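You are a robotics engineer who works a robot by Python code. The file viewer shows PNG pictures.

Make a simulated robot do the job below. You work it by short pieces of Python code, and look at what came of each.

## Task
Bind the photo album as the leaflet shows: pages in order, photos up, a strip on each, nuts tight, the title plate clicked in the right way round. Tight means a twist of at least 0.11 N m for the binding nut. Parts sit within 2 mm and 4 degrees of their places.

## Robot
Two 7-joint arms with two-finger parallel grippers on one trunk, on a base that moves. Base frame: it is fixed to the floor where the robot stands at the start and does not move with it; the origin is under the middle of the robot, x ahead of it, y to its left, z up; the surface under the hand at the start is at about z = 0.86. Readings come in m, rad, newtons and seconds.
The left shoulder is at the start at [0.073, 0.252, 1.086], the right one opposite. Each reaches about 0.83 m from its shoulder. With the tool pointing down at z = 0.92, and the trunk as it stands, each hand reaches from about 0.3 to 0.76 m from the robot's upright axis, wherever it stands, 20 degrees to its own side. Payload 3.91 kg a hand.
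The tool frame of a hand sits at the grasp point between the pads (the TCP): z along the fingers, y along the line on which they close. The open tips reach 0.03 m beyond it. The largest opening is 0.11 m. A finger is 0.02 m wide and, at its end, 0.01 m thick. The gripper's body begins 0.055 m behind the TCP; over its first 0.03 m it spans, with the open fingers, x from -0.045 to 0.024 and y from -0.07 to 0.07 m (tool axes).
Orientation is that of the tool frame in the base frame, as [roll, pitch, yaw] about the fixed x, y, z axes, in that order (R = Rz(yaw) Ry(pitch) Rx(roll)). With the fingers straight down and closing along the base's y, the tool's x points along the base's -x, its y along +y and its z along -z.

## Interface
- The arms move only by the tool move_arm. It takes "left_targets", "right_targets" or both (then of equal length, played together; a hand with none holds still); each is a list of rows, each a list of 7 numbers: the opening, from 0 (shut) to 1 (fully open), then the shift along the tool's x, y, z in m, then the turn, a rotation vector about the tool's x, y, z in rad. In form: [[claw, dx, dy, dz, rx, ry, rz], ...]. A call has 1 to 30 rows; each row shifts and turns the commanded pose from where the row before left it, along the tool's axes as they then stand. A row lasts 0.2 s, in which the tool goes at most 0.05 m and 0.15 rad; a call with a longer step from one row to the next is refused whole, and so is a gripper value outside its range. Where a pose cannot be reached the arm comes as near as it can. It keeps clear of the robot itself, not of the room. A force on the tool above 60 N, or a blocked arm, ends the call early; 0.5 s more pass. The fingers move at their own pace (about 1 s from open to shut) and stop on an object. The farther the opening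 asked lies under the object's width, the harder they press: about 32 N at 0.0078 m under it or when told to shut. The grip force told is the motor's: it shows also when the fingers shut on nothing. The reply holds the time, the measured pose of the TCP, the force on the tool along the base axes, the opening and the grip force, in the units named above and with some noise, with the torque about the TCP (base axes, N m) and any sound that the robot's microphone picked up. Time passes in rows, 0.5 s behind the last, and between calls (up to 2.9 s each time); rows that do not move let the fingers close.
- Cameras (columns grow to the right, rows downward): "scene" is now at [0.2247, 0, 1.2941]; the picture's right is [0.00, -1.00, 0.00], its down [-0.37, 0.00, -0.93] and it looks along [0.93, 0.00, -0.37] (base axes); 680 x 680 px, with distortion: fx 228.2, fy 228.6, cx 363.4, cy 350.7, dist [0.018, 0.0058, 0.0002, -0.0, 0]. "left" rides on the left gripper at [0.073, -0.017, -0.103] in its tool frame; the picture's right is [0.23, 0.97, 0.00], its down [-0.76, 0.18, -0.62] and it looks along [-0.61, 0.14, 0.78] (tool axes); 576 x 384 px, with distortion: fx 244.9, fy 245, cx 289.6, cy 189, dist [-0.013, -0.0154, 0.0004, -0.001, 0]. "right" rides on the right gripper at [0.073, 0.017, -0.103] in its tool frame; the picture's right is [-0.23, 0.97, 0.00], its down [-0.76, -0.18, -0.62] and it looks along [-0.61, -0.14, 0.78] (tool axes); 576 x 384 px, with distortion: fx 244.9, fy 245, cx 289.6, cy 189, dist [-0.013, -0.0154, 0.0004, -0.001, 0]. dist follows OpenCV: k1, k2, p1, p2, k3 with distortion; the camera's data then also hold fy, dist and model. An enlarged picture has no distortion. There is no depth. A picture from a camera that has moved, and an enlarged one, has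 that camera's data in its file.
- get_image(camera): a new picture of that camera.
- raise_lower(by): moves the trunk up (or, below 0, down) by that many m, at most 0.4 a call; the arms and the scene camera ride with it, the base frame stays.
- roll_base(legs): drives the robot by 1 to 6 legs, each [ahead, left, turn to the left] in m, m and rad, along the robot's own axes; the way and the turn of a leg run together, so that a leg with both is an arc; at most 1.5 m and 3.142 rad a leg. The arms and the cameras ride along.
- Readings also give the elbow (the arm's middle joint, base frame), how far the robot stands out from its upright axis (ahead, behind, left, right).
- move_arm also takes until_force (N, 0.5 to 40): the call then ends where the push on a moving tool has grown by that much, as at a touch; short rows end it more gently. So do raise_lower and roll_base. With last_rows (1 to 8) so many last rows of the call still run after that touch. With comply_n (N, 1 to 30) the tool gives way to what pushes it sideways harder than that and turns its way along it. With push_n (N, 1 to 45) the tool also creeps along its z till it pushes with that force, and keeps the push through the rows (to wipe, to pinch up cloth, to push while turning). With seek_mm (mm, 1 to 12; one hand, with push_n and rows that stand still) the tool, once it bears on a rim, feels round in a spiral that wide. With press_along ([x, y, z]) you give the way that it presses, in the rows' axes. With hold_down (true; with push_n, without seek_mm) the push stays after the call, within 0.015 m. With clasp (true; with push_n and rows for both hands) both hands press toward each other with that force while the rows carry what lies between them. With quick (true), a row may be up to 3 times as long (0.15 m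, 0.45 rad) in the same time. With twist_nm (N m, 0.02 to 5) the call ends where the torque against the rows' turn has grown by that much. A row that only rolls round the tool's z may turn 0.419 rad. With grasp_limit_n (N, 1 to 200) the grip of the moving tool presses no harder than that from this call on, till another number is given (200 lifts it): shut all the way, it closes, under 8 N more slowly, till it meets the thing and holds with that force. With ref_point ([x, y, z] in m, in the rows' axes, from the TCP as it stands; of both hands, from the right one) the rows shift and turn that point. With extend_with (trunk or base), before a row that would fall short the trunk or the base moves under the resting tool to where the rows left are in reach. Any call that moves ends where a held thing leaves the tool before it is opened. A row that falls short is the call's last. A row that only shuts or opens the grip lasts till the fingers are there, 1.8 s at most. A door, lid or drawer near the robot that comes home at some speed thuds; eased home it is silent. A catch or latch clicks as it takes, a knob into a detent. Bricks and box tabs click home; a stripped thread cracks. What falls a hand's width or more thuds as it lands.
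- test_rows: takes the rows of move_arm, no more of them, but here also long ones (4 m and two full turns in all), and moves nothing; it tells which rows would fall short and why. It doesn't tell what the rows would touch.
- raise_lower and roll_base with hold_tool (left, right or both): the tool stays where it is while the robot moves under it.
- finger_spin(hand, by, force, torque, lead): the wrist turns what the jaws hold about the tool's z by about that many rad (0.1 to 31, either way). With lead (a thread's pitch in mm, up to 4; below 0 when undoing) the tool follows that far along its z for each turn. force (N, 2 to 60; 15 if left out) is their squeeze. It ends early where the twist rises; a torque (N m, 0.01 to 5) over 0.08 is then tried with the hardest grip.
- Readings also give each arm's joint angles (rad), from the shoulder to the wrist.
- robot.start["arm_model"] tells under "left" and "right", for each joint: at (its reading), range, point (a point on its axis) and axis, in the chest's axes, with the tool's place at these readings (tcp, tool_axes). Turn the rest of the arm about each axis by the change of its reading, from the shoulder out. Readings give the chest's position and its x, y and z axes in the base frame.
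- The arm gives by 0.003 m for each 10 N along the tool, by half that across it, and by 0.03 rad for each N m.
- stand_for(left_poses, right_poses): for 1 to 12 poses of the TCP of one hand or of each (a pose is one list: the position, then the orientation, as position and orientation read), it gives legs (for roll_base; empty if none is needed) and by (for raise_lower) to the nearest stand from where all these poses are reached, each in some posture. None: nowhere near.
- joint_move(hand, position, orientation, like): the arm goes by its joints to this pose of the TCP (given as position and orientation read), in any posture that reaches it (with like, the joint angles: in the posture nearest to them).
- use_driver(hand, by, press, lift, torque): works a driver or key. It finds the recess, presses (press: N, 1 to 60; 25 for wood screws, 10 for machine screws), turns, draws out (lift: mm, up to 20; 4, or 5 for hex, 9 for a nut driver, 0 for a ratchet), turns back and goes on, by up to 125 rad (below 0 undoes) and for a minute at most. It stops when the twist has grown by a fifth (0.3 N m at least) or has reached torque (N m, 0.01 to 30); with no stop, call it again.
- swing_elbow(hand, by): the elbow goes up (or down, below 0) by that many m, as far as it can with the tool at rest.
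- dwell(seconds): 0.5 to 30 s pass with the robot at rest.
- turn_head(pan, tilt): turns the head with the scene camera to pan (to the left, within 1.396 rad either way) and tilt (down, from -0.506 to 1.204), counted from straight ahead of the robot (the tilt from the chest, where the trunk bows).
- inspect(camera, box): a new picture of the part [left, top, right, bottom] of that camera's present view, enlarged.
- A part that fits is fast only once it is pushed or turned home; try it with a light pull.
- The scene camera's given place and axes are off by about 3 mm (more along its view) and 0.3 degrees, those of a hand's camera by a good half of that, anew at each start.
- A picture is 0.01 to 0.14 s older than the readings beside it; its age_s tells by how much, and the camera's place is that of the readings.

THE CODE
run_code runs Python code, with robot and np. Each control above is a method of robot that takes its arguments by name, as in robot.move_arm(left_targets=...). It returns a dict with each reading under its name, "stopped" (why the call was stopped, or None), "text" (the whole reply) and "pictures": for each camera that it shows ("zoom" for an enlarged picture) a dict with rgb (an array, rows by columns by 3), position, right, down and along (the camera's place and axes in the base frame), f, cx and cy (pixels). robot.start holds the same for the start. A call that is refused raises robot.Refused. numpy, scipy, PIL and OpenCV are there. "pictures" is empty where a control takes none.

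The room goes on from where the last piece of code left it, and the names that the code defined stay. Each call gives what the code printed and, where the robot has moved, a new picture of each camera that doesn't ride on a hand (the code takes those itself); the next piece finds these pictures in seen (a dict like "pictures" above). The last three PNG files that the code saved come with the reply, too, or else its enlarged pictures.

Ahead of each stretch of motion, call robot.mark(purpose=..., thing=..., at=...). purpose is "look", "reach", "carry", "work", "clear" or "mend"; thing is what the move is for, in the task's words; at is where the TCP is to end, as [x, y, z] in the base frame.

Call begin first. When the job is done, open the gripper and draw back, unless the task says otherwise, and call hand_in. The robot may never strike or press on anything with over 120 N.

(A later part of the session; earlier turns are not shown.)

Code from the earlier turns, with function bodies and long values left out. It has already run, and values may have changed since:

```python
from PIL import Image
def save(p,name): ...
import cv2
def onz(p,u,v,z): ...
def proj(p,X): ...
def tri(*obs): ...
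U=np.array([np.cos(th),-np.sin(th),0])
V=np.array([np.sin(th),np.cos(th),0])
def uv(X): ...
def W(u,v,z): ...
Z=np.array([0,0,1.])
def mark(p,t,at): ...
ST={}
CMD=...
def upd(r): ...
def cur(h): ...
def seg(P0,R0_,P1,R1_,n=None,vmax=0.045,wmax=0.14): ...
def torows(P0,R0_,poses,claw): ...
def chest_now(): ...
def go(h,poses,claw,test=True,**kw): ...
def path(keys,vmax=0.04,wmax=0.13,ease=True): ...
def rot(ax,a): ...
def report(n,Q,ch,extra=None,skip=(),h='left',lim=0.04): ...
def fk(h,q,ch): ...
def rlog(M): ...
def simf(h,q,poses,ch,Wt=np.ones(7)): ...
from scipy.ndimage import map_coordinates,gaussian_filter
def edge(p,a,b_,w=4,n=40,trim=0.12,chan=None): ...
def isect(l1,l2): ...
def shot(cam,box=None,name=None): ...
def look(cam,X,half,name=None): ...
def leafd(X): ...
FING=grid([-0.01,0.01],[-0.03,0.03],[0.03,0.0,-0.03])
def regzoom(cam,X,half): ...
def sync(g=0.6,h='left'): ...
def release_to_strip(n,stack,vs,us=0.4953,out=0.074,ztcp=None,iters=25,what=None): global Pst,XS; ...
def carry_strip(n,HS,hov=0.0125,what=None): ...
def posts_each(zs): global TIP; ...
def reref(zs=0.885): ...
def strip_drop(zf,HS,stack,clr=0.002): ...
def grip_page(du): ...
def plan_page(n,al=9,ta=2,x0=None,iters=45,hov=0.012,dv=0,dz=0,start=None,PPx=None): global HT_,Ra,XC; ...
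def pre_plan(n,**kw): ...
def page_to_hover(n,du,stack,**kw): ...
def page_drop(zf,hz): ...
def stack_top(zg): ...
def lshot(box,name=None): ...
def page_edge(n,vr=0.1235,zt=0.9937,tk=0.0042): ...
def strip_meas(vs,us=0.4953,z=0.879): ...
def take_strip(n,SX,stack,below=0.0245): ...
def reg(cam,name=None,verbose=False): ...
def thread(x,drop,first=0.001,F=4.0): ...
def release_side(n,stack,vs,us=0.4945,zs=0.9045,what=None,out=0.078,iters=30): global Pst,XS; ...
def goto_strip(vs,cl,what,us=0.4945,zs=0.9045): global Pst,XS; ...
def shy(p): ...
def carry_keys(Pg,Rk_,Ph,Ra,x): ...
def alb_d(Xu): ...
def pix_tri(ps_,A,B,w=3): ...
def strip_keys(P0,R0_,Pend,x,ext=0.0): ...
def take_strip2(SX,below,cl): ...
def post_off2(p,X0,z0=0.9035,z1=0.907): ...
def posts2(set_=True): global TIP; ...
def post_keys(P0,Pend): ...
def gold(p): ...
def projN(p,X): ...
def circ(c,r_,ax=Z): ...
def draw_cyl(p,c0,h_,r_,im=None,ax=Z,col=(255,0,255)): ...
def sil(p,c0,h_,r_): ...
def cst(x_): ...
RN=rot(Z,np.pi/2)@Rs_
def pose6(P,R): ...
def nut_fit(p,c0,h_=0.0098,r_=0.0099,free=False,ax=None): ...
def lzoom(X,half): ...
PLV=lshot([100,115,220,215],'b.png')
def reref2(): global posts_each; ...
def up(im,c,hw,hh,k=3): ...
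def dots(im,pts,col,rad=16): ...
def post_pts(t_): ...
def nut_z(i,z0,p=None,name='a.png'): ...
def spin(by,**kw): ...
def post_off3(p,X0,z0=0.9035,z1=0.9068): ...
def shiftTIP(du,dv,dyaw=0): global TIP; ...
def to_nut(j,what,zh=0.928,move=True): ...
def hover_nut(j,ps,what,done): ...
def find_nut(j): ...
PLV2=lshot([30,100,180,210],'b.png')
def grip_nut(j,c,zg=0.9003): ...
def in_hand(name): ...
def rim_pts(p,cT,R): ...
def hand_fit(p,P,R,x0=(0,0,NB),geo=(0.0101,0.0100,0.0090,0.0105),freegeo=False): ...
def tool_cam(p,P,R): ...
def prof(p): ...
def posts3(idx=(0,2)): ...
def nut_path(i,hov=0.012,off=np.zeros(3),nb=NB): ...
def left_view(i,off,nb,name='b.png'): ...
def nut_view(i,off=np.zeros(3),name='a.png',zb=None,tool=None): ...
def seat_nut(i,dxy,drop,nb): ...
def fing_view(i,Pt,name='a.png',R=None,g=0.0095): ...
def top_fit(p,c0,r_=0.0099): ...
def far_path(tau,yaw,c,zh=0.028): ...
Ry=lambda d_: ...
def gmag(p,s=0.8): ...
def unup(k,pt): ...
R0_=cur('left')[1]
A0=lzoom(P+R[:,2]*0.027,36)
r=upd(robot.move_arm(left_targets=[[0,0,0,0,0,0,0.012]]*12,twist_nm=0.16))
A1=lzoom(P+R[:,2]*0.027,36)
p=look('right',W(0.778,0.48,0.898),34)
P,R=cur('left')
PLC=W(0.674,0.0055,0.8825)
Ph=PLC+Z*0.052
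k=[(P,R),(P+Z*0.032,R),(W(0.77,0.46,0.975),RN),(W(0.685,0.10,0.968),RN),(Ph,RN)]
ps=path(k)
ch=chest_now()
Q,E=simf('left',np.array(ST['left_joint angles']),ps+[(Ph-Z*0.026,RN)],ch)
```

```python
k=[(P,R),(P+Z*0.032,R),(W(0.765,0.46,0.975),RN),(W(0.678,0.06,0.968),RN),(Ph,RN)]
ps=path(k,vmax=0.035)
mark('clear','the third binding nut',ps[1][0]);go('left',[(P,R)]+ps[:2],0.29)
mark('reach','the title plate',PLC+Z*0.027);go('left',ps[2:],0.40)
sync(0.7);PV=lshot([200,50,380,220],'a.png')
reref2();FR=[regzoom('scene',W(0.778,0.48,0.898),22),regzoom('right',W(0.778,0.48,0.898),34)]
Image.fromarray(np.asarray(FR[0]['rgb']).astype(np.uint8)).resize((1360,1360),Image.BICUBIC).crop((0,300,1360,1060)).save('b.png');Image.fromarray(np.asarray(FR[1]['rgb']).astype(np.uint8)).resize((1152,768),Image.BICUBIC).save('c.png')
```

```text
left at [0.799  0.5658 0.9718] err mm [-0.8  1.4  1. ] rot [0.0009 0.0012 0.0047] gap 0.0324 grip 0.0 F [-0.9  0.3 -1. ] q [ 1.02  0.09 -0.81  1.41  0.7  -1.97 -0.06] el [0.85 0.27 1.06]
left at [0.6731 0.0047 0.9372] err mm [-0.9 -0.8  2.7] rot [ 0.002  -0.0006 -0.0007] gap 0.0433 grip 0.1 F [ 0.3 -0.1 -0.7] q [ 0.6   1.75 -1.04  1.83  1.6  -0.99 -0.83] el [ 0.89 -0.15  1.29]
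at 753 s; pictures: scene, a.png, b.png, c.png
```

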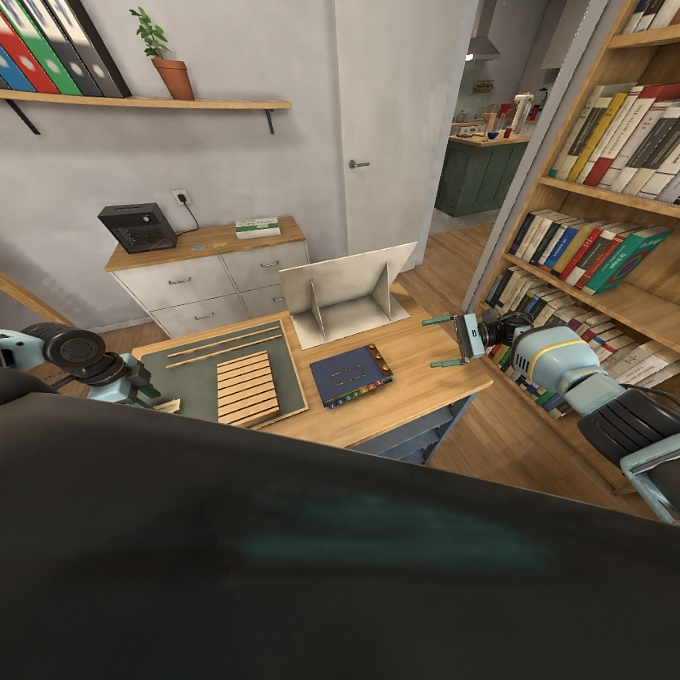

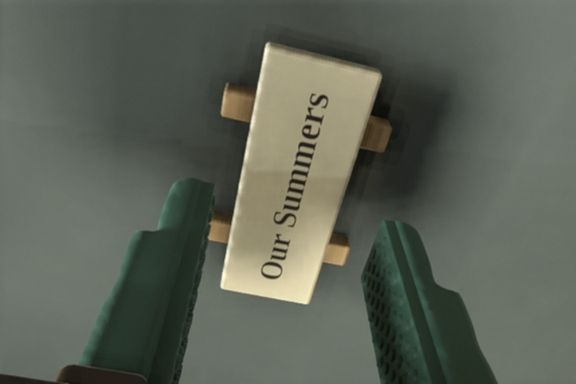

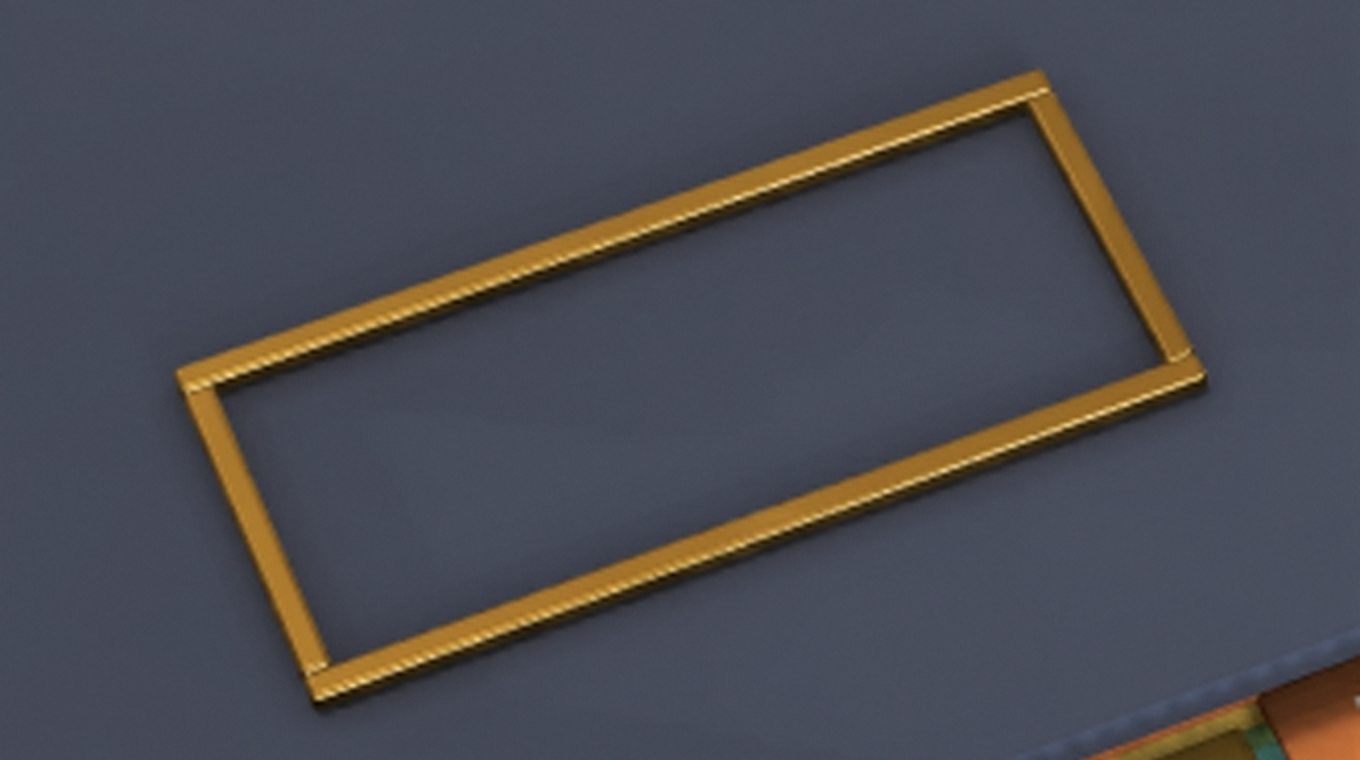

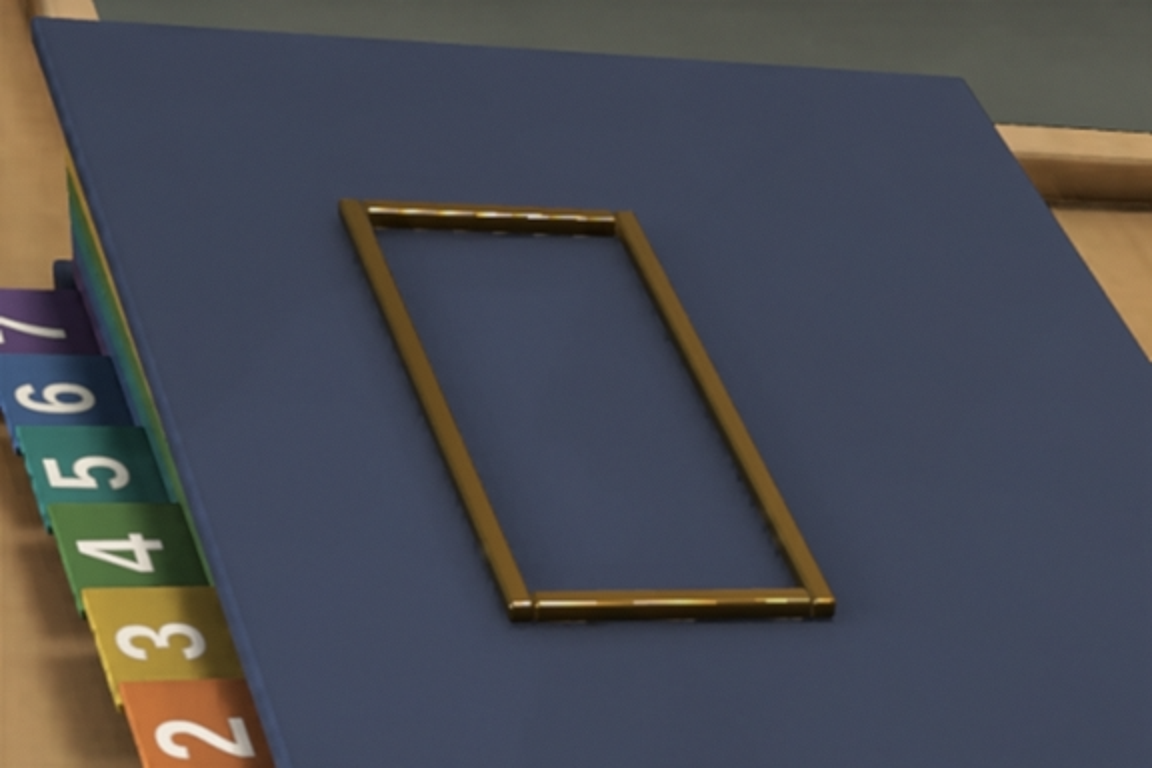

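```python
s2=lambda c_:((c_[0]-0.5)/2,(c_[1]+300-0.5)/2);r2=lambda c_:((c_[0]-0.5)/2,(c_[1]-0.5)/2)
FO=np.array([tri((FR[0],*s2(A_)),(FR[1],*r2(B_)))[0] for A_,B_ in zip(((1041,69),(1207,374),(316,702),(176,372)),((835,599),(509,603),(340,200),(633,211)))])
FI=np.array([tri((FR[0],*s2(A_)),(FR[1],*r2(B_)))[0] for A_,B_ in zip(((1026,98),(1172,362),(330,668),(213,386)),((804,589),(527,593),(366,209),(613,218)))])
for X_ in(FO,FI):
    Y=np.array([uv(x_) for x_ in X_]);print(Y.round(4).tolist(),'c',Y.mean(0).round(4),'size',round((Y[1]+Y[2]-Y[0]-Y[3])[0]/2,4),round((Y[0]+Y[1]-Y[2]-Y[3])[1]/2,4),'yaw',round(-(Y[0]+Y[1]-Y[2]-Y[3])[0]/(Y[0]+Y[1]-Y[2]-Y[3])[1],4))
PV=lshot([235,60,355,195]);sp=shot('scene',[140,385,195,425])
Image.fromarray(np.asarray(PV['rgb']).astype(np.uint8)).resize((1152,768),Image.BICUBIC).save('a.png');save(sp,'b.png');print(uv(CMD['left'][0]),uv(rlog(CMD['left'][1]@RN.T)))
```

```text
[[0.7587, 0.5238, 0.8983], [0.7975, 0.5239, 0.8985], [0.7976, 0.4374, 0.8982], [0.759, 0.4373, 0.8984]] c [0.7782 0.4806 0.8984] size 0.0388 0.0865 yaw 0.0023
[[0.7615, 0.5212, 0.8981], [0.7948, 0.5216, 0.8982], [0.7949, 0.4397, 0.8984], [0.7623, 0.4399, 0.8988]] c [0.7784 0.4806 0.8984] size 0.033 0.0816 yaw 0.0054
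[0.6734 0.0049 0.9364] [ 0.0014 -0.0004 -0.0005]
at 753 s; pictures: a.png, b.png
```

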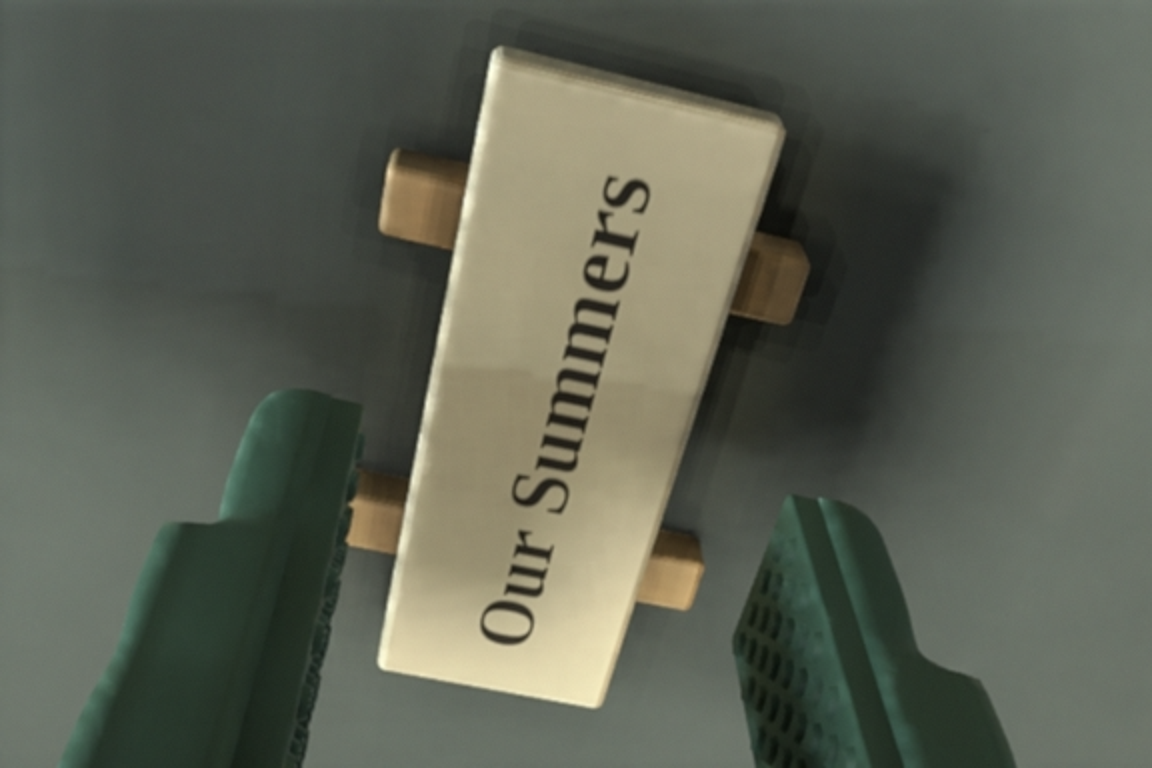

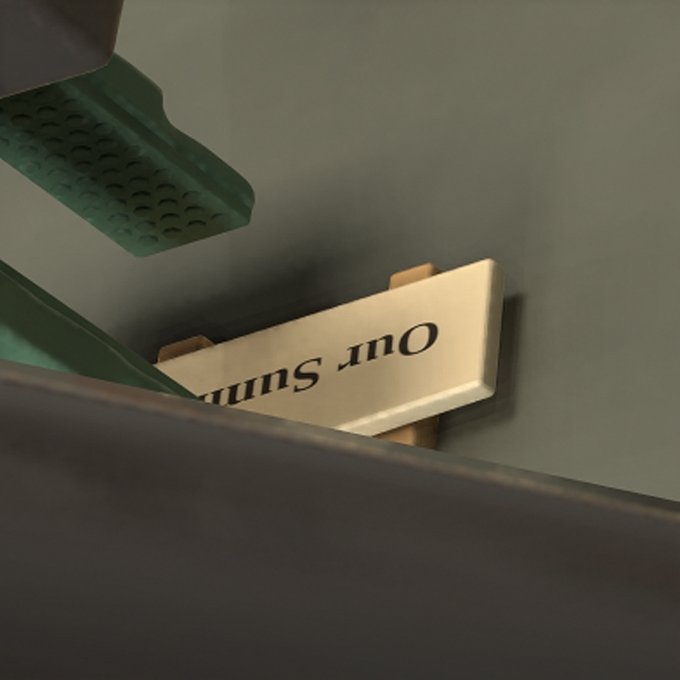

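```python
def box_edges(c,yaw,w,l,t,R=None):
    Rb=rot(Z,yaw) if R is None else R
    cs=[(-1,1),(1,1),(1,-1),(-1,-1)];top=np.array([c+Rb@W(a_*w/2,b_*l/2,0) for a_,b_ in cs]);return top,top-Rb@Z*t
L4=[edge(PV,np.array(r2(A_)),np.array(r2(B_)),3) for A_,B_ in(((601,709),(377,668)),((377,668),(494,46)),((498,44),(780,115)),((786,130),(601,709)))]
C4=[isect(L4[i-1],L4[i]) for i in range(4)];print([np.round(c_,1) for c_ in C4])
for z_ in(0.880,0.8815,0.883,0.8845):
    a0,a1=uv(onz(PV,*C4[0],z_)),uv(onz(PV,*C4[1],z_));b0,b1=uv(onz(PV,*C4[2],z_-0.005)),uv(onz(PV,*C4[3],z_-0.005));t0,t1=uv(onz(PV,*C4[2],z_)),uv(onz(PV,*C4[3],z_))
    print(z_,'far',a0[:2].round(4),a1[:2].round(4),'near',b0[:2].round(4),b1[:2].round(4),'w',round(a1[0]-a0[0],4),round(t0[0]-t1[0],4),'l',round((a0+a1-b0-b1)[1]/2,4))
for A_,B_ in(((494,258),C4[0]),((484,383),C4[1])):
    X_,e_=tri((sp,*A_),(PV,*B_))[:2];print(uv(X_).round(4),np.round(e_,4))
X_=tri((sp,484,383),(PV,*C4[1]))[0];print('thick',[(t_,proj(sp,X_-Z*t_).round(0)) for t_ in(0.004,0.005,0.006,0.007)])
```

```text
[array([299.7, 354.3]), array([187. , 333.7]), array([246.2,  21.1]), array([395.4,  58.2])]
0.88 far [0.6568 0.0476] [0.6894 0.0477] near [ 0.6893 -0.0335] [ 0.6556 -0.0335] w 0.0326 0.0327 l 0.0811
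0.8815 far [0.6571 0.0465] [0.6894 0.0466] near [ 0.6894 -0.0338] [ 0.656  -0.0339] w 0.0323 0.0324 l 0.0803
0.883 far [0.6575 0.0454] [0.6894 0.0455] near [ 0.6894 -0.0341] [ 0.6563 -0.0342] w 0.032 0.032 l 0.0796
0.8845 far [0.6578 0.0443] [0.6894 0.0443] near [ 0.6894 -0.0344] [ 0.6566 -0.0345] w 0.0316 0.0317 l 0.0788
[0.6577 0.0456 0.8822] [0.0005 0.0005]
[0.6895 0.0459 0.8823] [0.0001 0.0001]
thick [(0.004, array([496., 392.])), (0.005, array([499., 394.])), (0.006, array([502., 396.])), (0.007, array([505., 398.]))]
at 753 s; pictures: none, as the robot has not moved
```

```python
P,R=CMD['left'];Pn=W(0.6733,0.0059,0.9089);d=Pn-P
mark('reach','the title plate',Pn)
ps=seg(P,R,Pn-Z*d[2]*0.5,RN,n=1)+seg(Pn-Z*d[2]*0.5,RN,Pn,RN,n=2)
r=go('left',ps+[ps[-1]],[0.40]*3+[0.0])
PH_=lshot([225,60,365,225]);im=np.ascontiguousarray(np.asarray(PH_['rgb']).astype(np.uint8)).copy();im=cv2.resize(im,None,fx=2,fy=2,interpolation=cv2.INTER_CUBIC)
def draw_box(im,p,top,col,k=2,n=12):
    for i in range(4): dots(im,k*projN(p,top[i]+(top[(i+1)%4]-top[i])*np.linspace(0,1,n)[:,None])+(k-1)/2,col,16)
tp,bt=box_edges(W(0.6733,0.0059,0.8822),0,0.032,0.08,0.005);draw_box(im,PH_,tp,(255,0,255));Image.fromarray(im).save('a.png');shot('scene',[140,385,195,425],'b.png');
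```

```text
left at [0.6744 0.0051 0.9075] err mm [ 1.1 -0.8 -1.4] rot [-0.     -0.0006 -0.0007] gap 0.0308 grip 32.5 F [0.5 0.1 0.3] q [ 0.58  1.7  -1.06  1.79  1.55 -0.95 -0.82] el [ 0.88 -0.14  1.28]
at 755 s; pictures: scene, a.png, b.png
```

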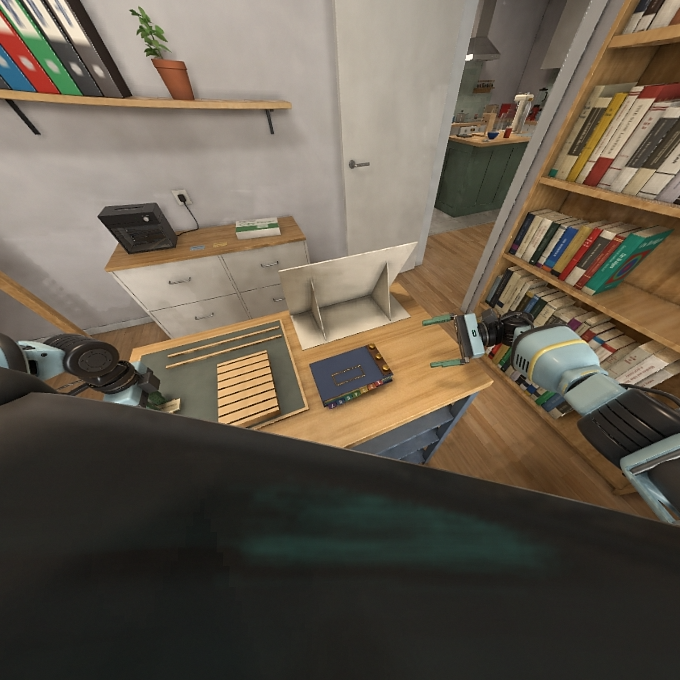

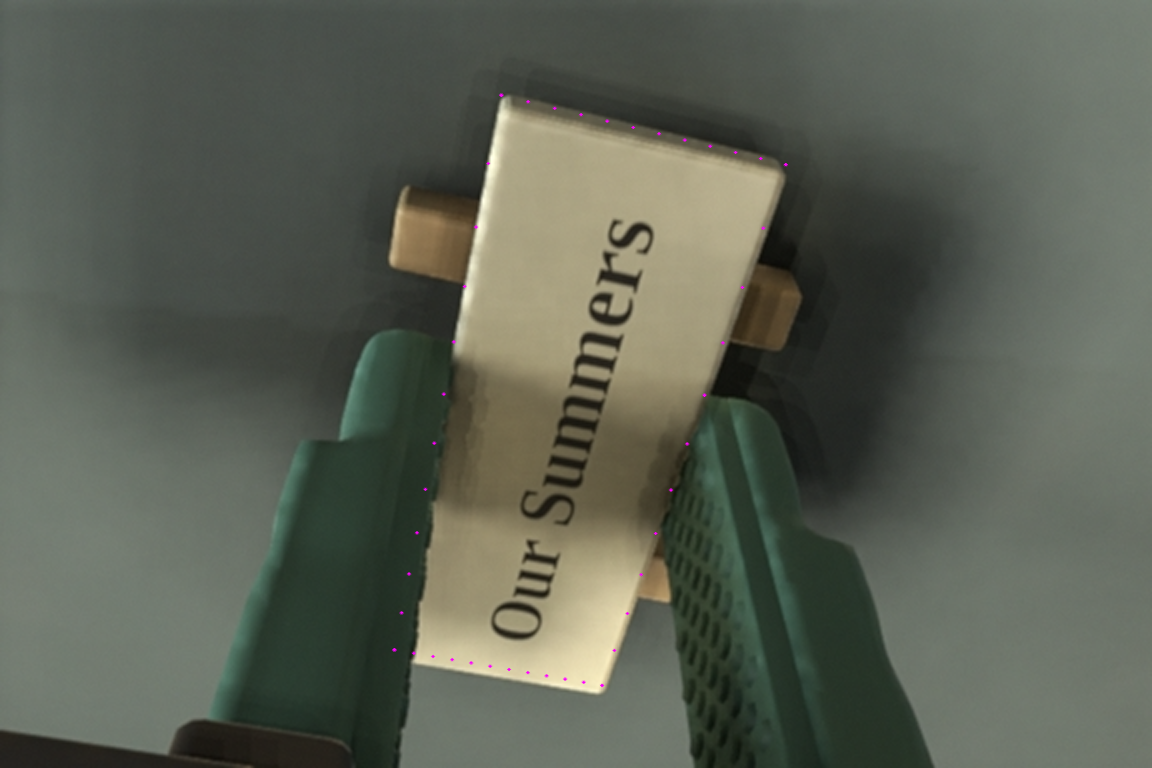

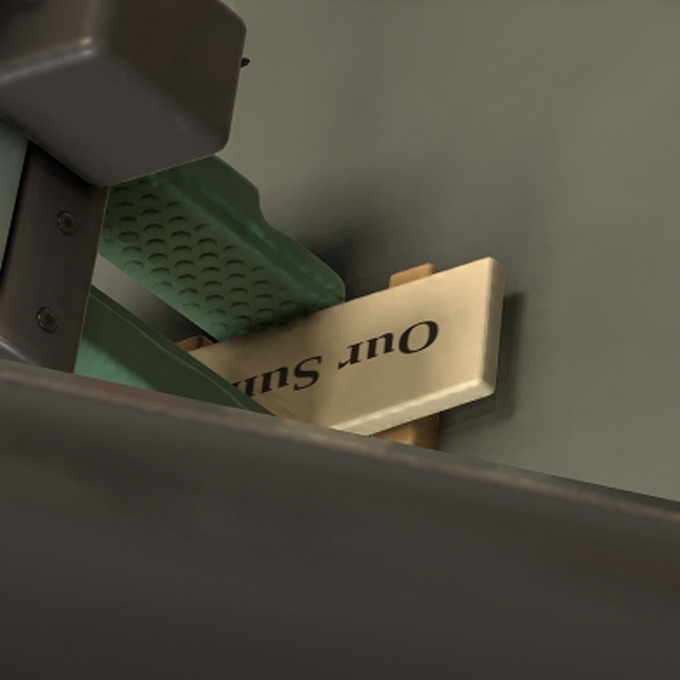

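```python
FC=W(0.7783,0.4806,0.8984);pT=RN.T@W(0,0.0004,-0.0257);sync(0.4);P,R=CMD['left'];Rf_=rot(Z,0.003)@RN
Pe=FC+Z*0.011-Rf_@pT
k=[(P,R),(P+Z*0.04+V*0.006,R),(W(0.72,0.25,0.968),RN),(Pe+Z*0.022-V*0.03-U*0.005,Rf_),(Pe+Z*0.008,Rf_)]
ps=path(k,vmax=0.036)+[(Pe,Rf_)];ch=chest_now();Q,E=simf('left',np.array(ST['left_joint angles']),ps,ch);report('',Q[2:-2],ch,FING,lim=0.04);print(E,Q[-1].round(2))
mark('carry','the title plate',Pe-Z*0.008)
r=go('left',ps,0.0)
def plate_view(c,yaw=0.003,name='a.png',nameb='b.png'):
    tp,bt=box_edges(c,yaw,0.032,0.08,0.005);fo,_=box_edges(FC,0.003,0.0388,0.0865,0);out=[]
    for p in(regzoom('scene',FC+Z*0.004,22),regzoom('right',FC+Z*0.004,34)):
        im=cv2.resize(np.ascontiguousarray(np.asarray(p['rgb']).astype(np.uint8)),None,fx=2,fy=2,interpolation=cv2.INTER_CUBIC)
        draw_box(im,p,tp,(255,0,255),n=16);draw_box(im,p,bt,(0,255,255),n=16);draw_box(im,p,fo,(255,255,255),n=16);out.append(im)
    Image.fromarray(out[0][250:1100]).save(name);Image.fromarray(out[1][100:700,250:950]).resize((1050,900),Image.BICUBIC).save(nameb)
plate_view(FC+Z*0.011)
p=lshot([225,60,365,225]);im=cv2.resize(np.ascontiguousarray(np.asarray(p['rgb']).astype(np.uint8)),None,fx=2,fy=2,interpolation=cv2.INTER_CUBIC)
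draw_box(im,p,box_edges(FC+Z*0.011,0.003,0.032,0.08,0.005)[0],(255,0,255));draw_box(im,p,box_edges(FC,0.003,0.0388,0.0865,0)[0],(255,255,255));Image.fromarray(im).save('c.png')
```

```text
13 q [ 1.05  0.48 -1.04  1.7   1.02 -1.8   0.04] el [0.79 0.16 1.08] dq 0.11 min|j6| 1.14 {'held-posts': 0.012}
0.0003215701191762085 [ 1.05  0.45 -1.06  1.65  0.99 -1.77  0.03]
left at [0.7772 0.4808 0.9341] err mm [-1.1  0.6 -1. ] rot [ 0.     -0.0006 -0.0037] gap 0.0307 grip 31.8 F [-0.3  0.1  0.7] q [ 1.05  0.45 -1.07  1.64  0.99 -1.76  0.02] el [0.79 0.18 1.08]
at 759 s; pictures: scene, a.png, b.png, c.png
```

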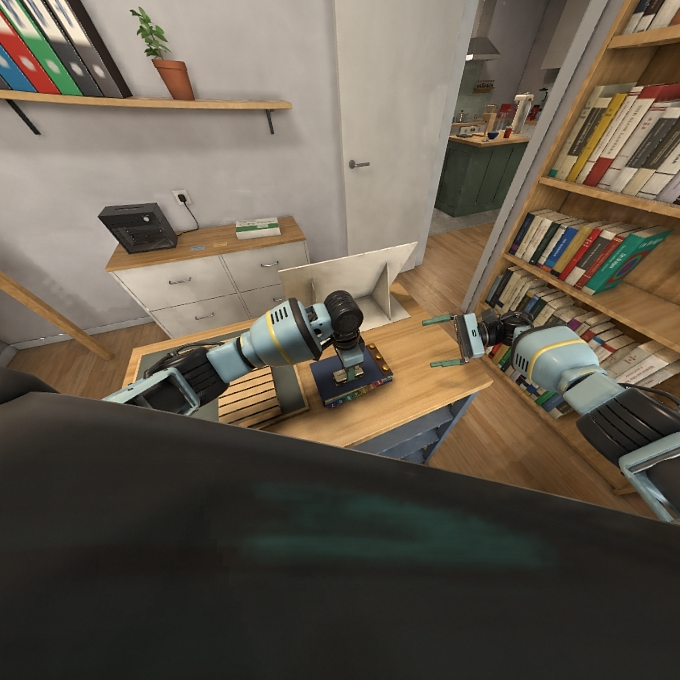

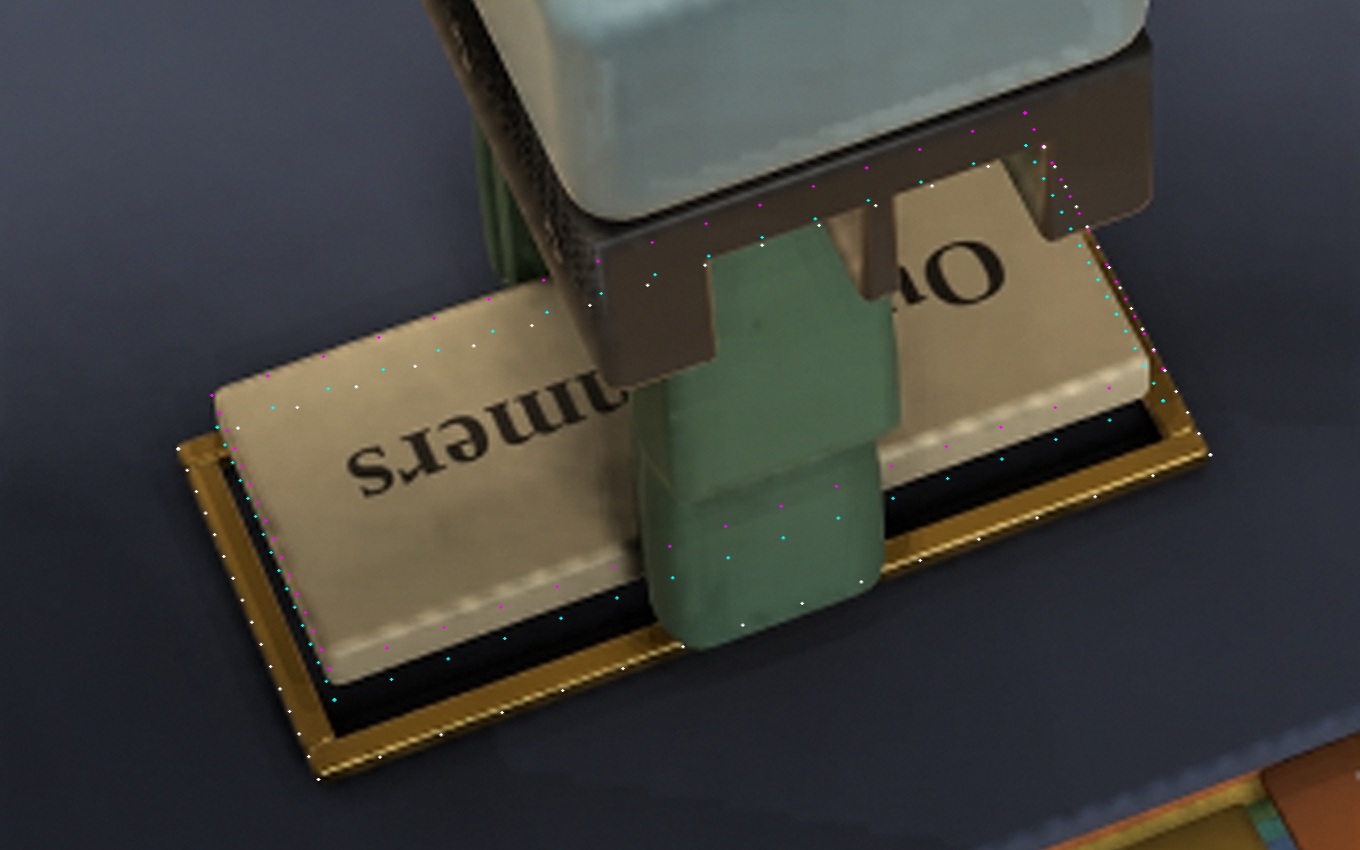

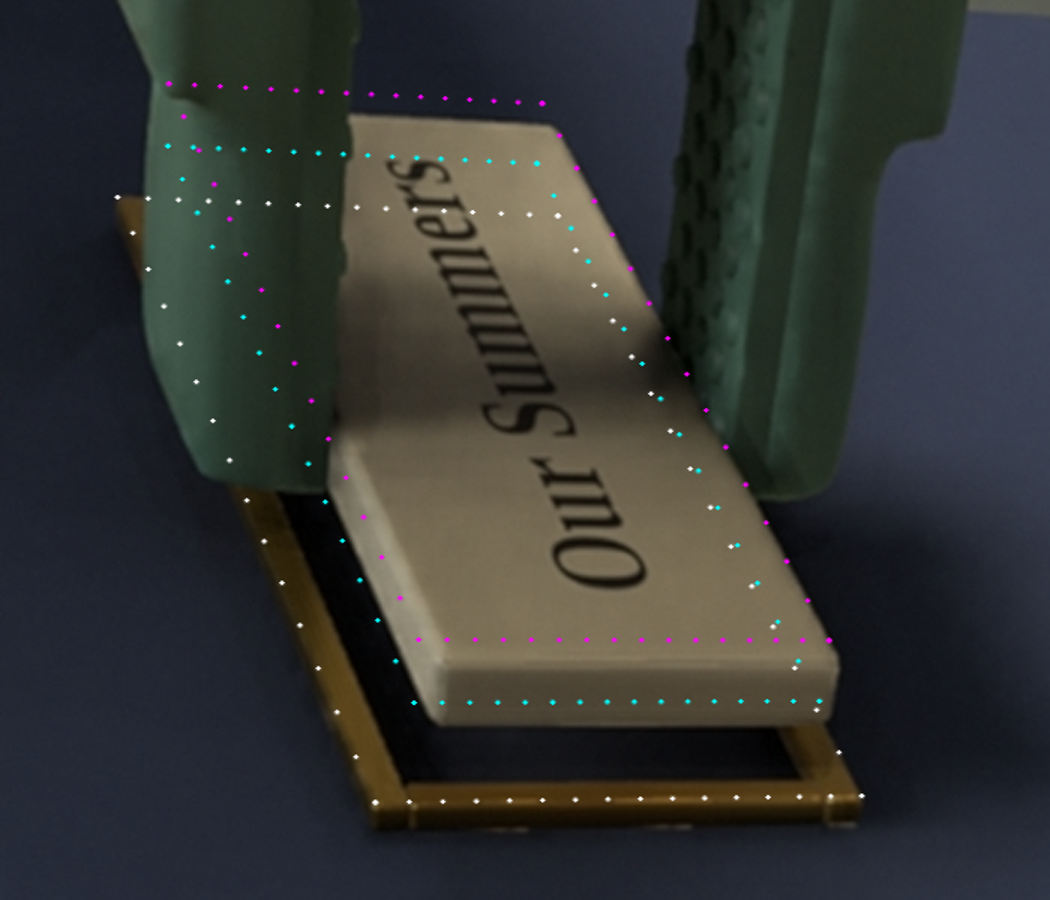

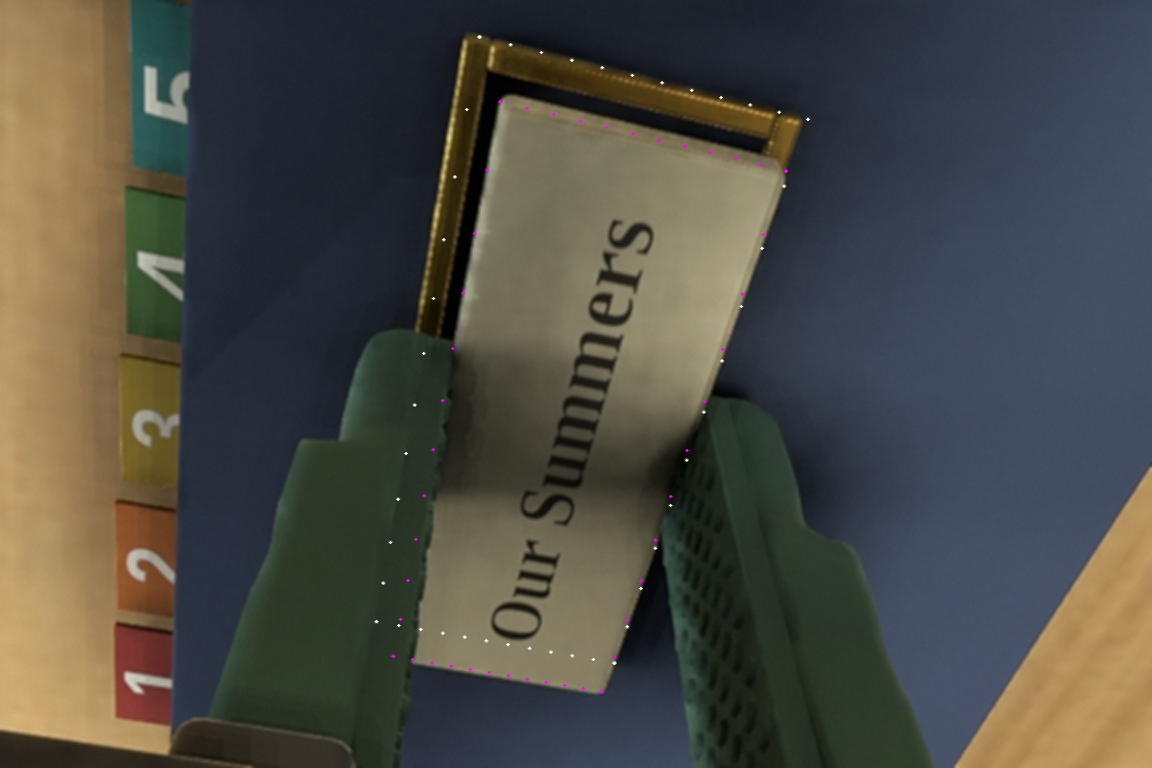

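```python
from scipy.optimize import least_squares
def plate_fit(c,yaw=0.003,w=6,show=True):
    ps_=[regzoom('scene',FC+Z*0.004,22),regzoom('right',FC+Z*0.004,34)]
    # corners: 0(-u,+v) 1(+u,+v) 2(+u,-v) 3(-u,-v); (camera, top?, a, b, from, to, outward sign handled by centre)
    ED=[(0,1,3,0,0.04,0.36),(0,0,3,2,0.1,0.9),(0,0,2,1,0.04,0.32),(0,0,2,1,0.70,0.95),(0,1,0,1,0.55,0.92),(1,1,3,2,0.06,0.45),(1,1,3,0,0.04,0.38),(1,1,3,0,0.72,0.96),(1,0,0,1,0.1,0.9),(1,0,1,2,0.04,0.28)]
    def model(x_):
        Rb=rot(Z,yaw+x_[3]/40)@rot(U,x_[4]/40);return box_edges(c+W(*x_[:3])/1000,0,0.032,0.08,0.005,R=Rb)
    x_=np.zeros(6)
    for it,ww in enumerate((w*2,w,3)):
        tp,bt=model(x_);obs=[]
        for k_,t_,a_,b_,f0,f1 in ED:
            p=ps_[k_];Xe=tp if t_ else bt;im=gaussian_filter(np.asarray(p['rgb']).astype(float),(0.7,0.7,0));br=im[...,2]+im[...,0]-np.abs(im[...,0]-1.35*im[...,2])
            A_,B_=projN(p,Xe[a_]+(Xe[b_]-Xe[a_])*f0),projN(p,Xe[a_]+(Xe[b_]-Xe[a_])*f1);d=(B_-A_)/np.linalg.norm(B_-A_);n=np.array([-d[1],d[0]]);cc=projN(p,(tp.mean(0)+bt.mean(0))/2);n*=np.sign(n@(A_-cc))
            ss=np.arange(-ww,ww+0.01,0.1);pts=A_+(B_-A_)*np.linspace(0,1,20)[:,None];pr=np.mean([map_coordinates(br,[q[1]+ss*n[1],q[0]+ss*n[0]],order=1) for q in pts],0)
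            g_=-np.gradient(gaussian_filter(pr,4));obs.append((k_,t_,a_,b_,(A_+B_)/2+n*ss[np.argmax(g_)],n,g_.max()))
        def res(x_):
            tp,bt=model(x_);out=[]
            for k_,t_,a_,b_,q,n,g_ in obs:
                p=ps_[k_];Xe=tp if t_ else bt;A_,B_=projN(p,Xe[a_]),projN(p,Xe[b_]);d=(B_-A_)/np.linalg.norm(B_-A_);nn=np.array([-d[1],d[0]]);nn*=np.sign(nn@n)
                out.append((q-A_)@nn/p['f']*((c-p['position'])@p['along'])*1000+x_[5])
            return np.r_[out,0.05*x_[4]]
        rs=least_squares(res,x_,loss='soft_l1',f_scale=0.15);x_=rs.x
    cc=c+W(*x_[:3])/1000;print('plate minus frame mm',(uv(cc-FC)*1000).round(2),'yaw',round(yaw+x_[3]/40-0.003,4),'pitch',round(x_[4]/40,4),'shrink',round(x_[5],2),'res',rs.fun[:-1].round(2))
    if show:
        tp,bt=model(x_);out=[]
        for p in ps_:
            im=cv2.resize(np.ascontiguousarray(np.asarray(p['rgb']).astype(np.uint8)),None,fx=2,fy=2,interpolation=cv2.INTER_CUBIC);draw_box(im,p,tp,(255,0,255),n=16);draw_box(im,p,bt,(0,255,255),n=16);draw_box(im,p,box_edges(FC,0.003,0.0388,0.0865,0)[0],(255,255,255),n=16);out.append(im)
        Image.fromarray(np.hstack([out[0][380:1080,140:1240],out[1][60:760,300:900]])).save('a.png')
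    return cc,yaw+x_[3]/40,x_[4]/40
cc,yw,pt=plate_fit(FC+W(-0.001,0,0.0095))
```

```text
plate minus frame mm [-1.76  0.14  9.2 ] yaw -0.0024 pitch -0.0102 shrink 0.25 res [ 0.07  0.04 -0.06 -0.21  0.03 -0.   -0.25  0.03  0.02  0.25]
at 759 s; pictures: a.png
```

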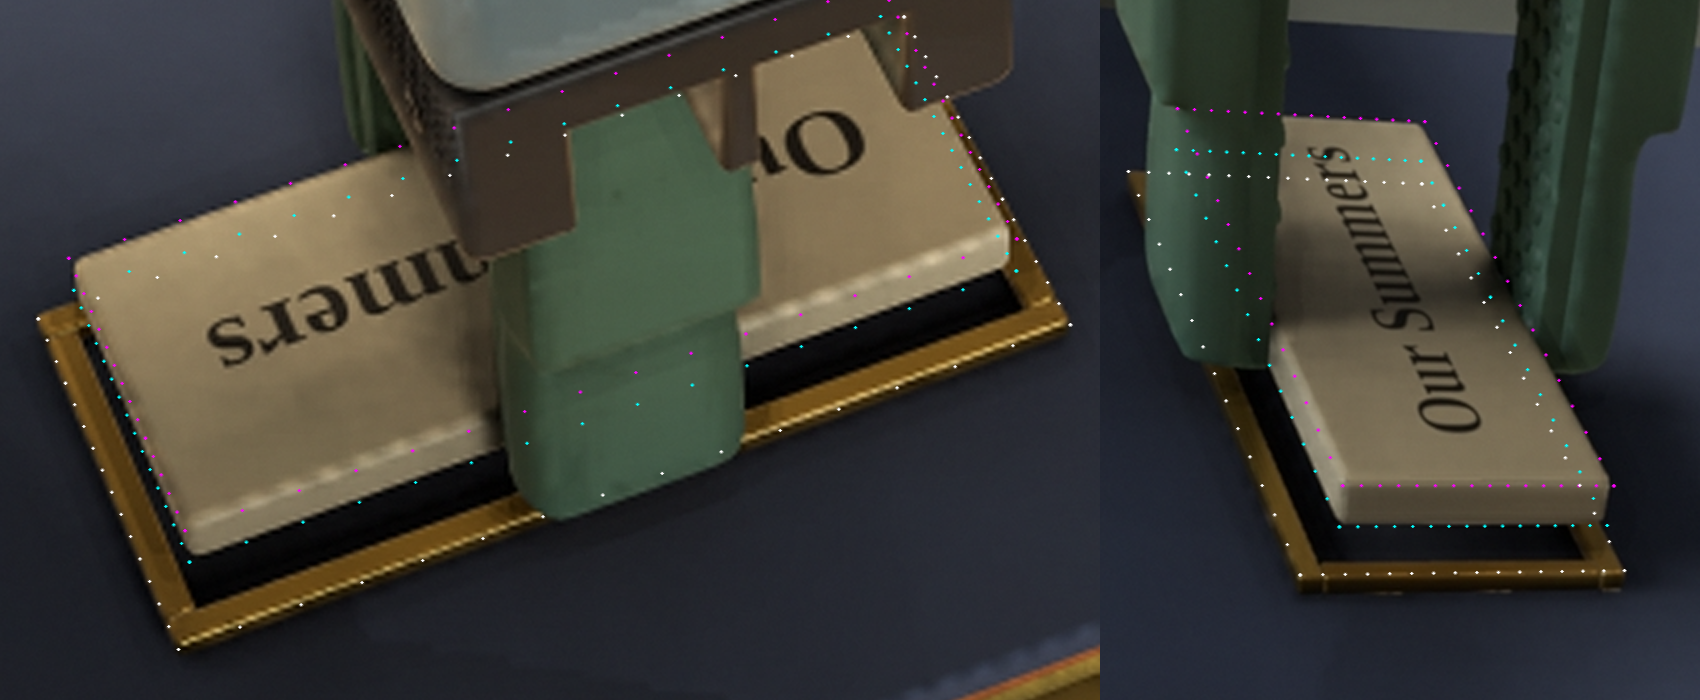

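```python
P,R=CMD['left'];P1=P+W(0.0017,-0.0001,-0.0023);R1=rot(Z,0.002)@R
r=go('left',seg(P,R,P1,R1,n=2),0.0)
cc,yw,pt=plate_fit(FC+W(0,0,0.0069),w=4)
```

```text
left at [0.7798 0.4799 0.9327] err mm [-0.2 -0.2 -0.1] rot [-0.      0.0006  0.0023] gap 0.0307 grip 31.7 F [-0.1  1.1 -0.1] q [ 1.04  0.44 -1.07  1.64  0.99 -1.76  0.04] el [0.8  0.18 1.08]
plate minus frame mm [0.6  0.01 7.26] yaw 0.0058 pitch -0.0094 shrink 0.25 res [ 0.07  0.04 -0.06 -0.19  0.02 -0.   -0.26  0.04  0.02  0.28]
at 759 s; pictures: scene, a.png
```

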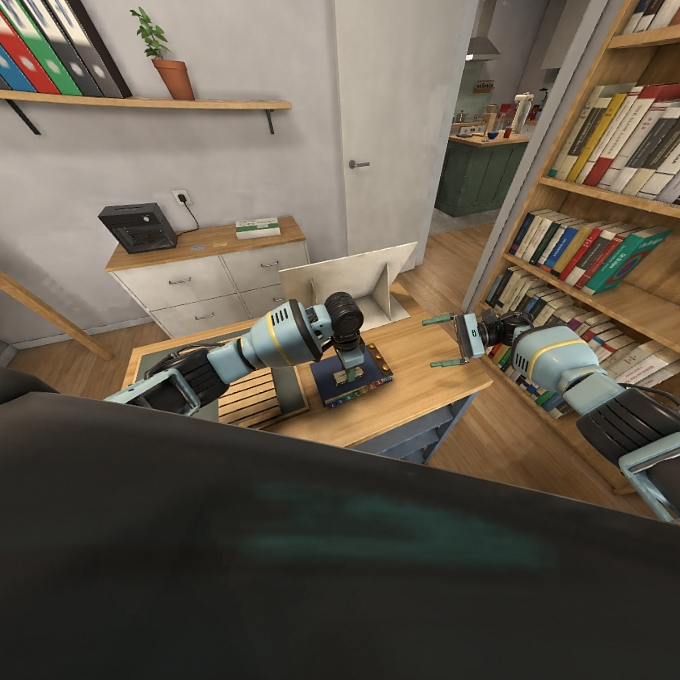

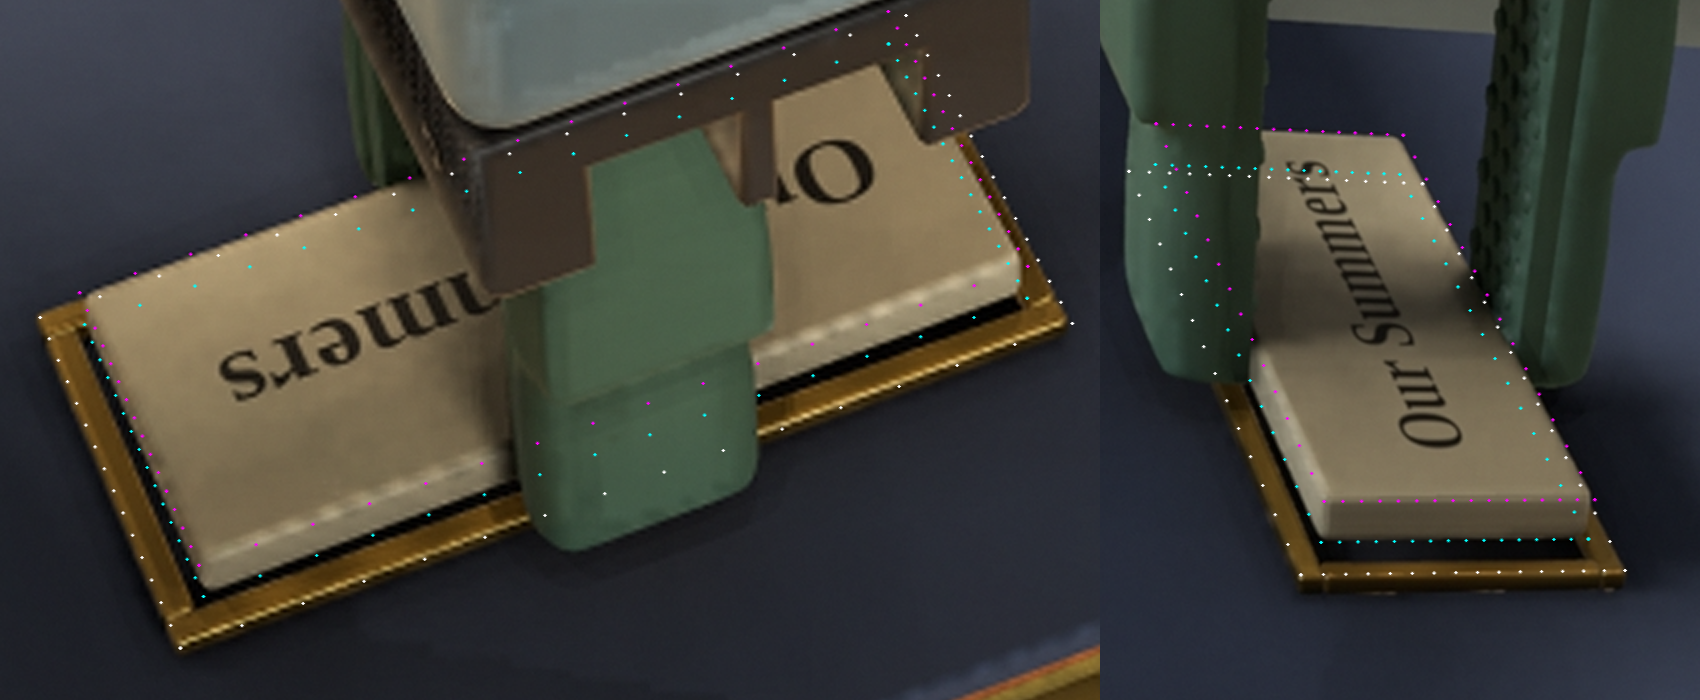

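```python
P,R=CMD['left'];z_start=cur('left')[0][2];R1=rot(Z,-0.002)@R;P1=P+W(-0.0004,0,-0.0012);P2=P1-Z*0.005
mark('carry','the title plate',P2)
r=go('left',[(P1,R1)]+seg(P1,R1,P2,R1,n=5),0.0,until_force=4);dz=z_start-cur('left')[0][2];print(dz,r['left_torque'])
cc,yw,pt=plate_fit(FC+W(0,0,0.0042),w=4)
if r['stopped']: CMD['left']=(P2*[1,1,0]+Z*(P[2]-(0.00726-(cc-FC)[2])),R1)
lshot([225,60,365,225],'b.png');
```

```text
STOPPED stopped in row 6 (left hand): the force on the tool changed by as much as was asked; the commanded pose now lies on the row's line, as far along as the tool got
left at [0.7792 0.481  0.9299] err mm [-0.4  0.9  3.3] rot [-0.      0.0006  0.0043] gap 0.0307 grip 32.5 F [ 0.4 -0.4  0.3] q [ 1.04  0.44 -1.07  1.64  0.99 -1.76  0.03] el [0.79 0.18 1.08]
  > stopped in row 6 (left hand): the force on the tool changed by as much as was asked; the commanded pose now lies on the row's line, as far along as the tool got
0.0028000000000000247 [0.02, 0.04, 0.02]
plate minus frame mm [-0.92  0.87  3.9 ] yaw 0.021 pitch -0.0352 shrink 0.13 res [ 0.02  0.12 -0.18 -0.31  0.09  0.01 -0.34  0.02  0.04  0.37]
at 761 s; pictures: scene, a.png, b.png
```

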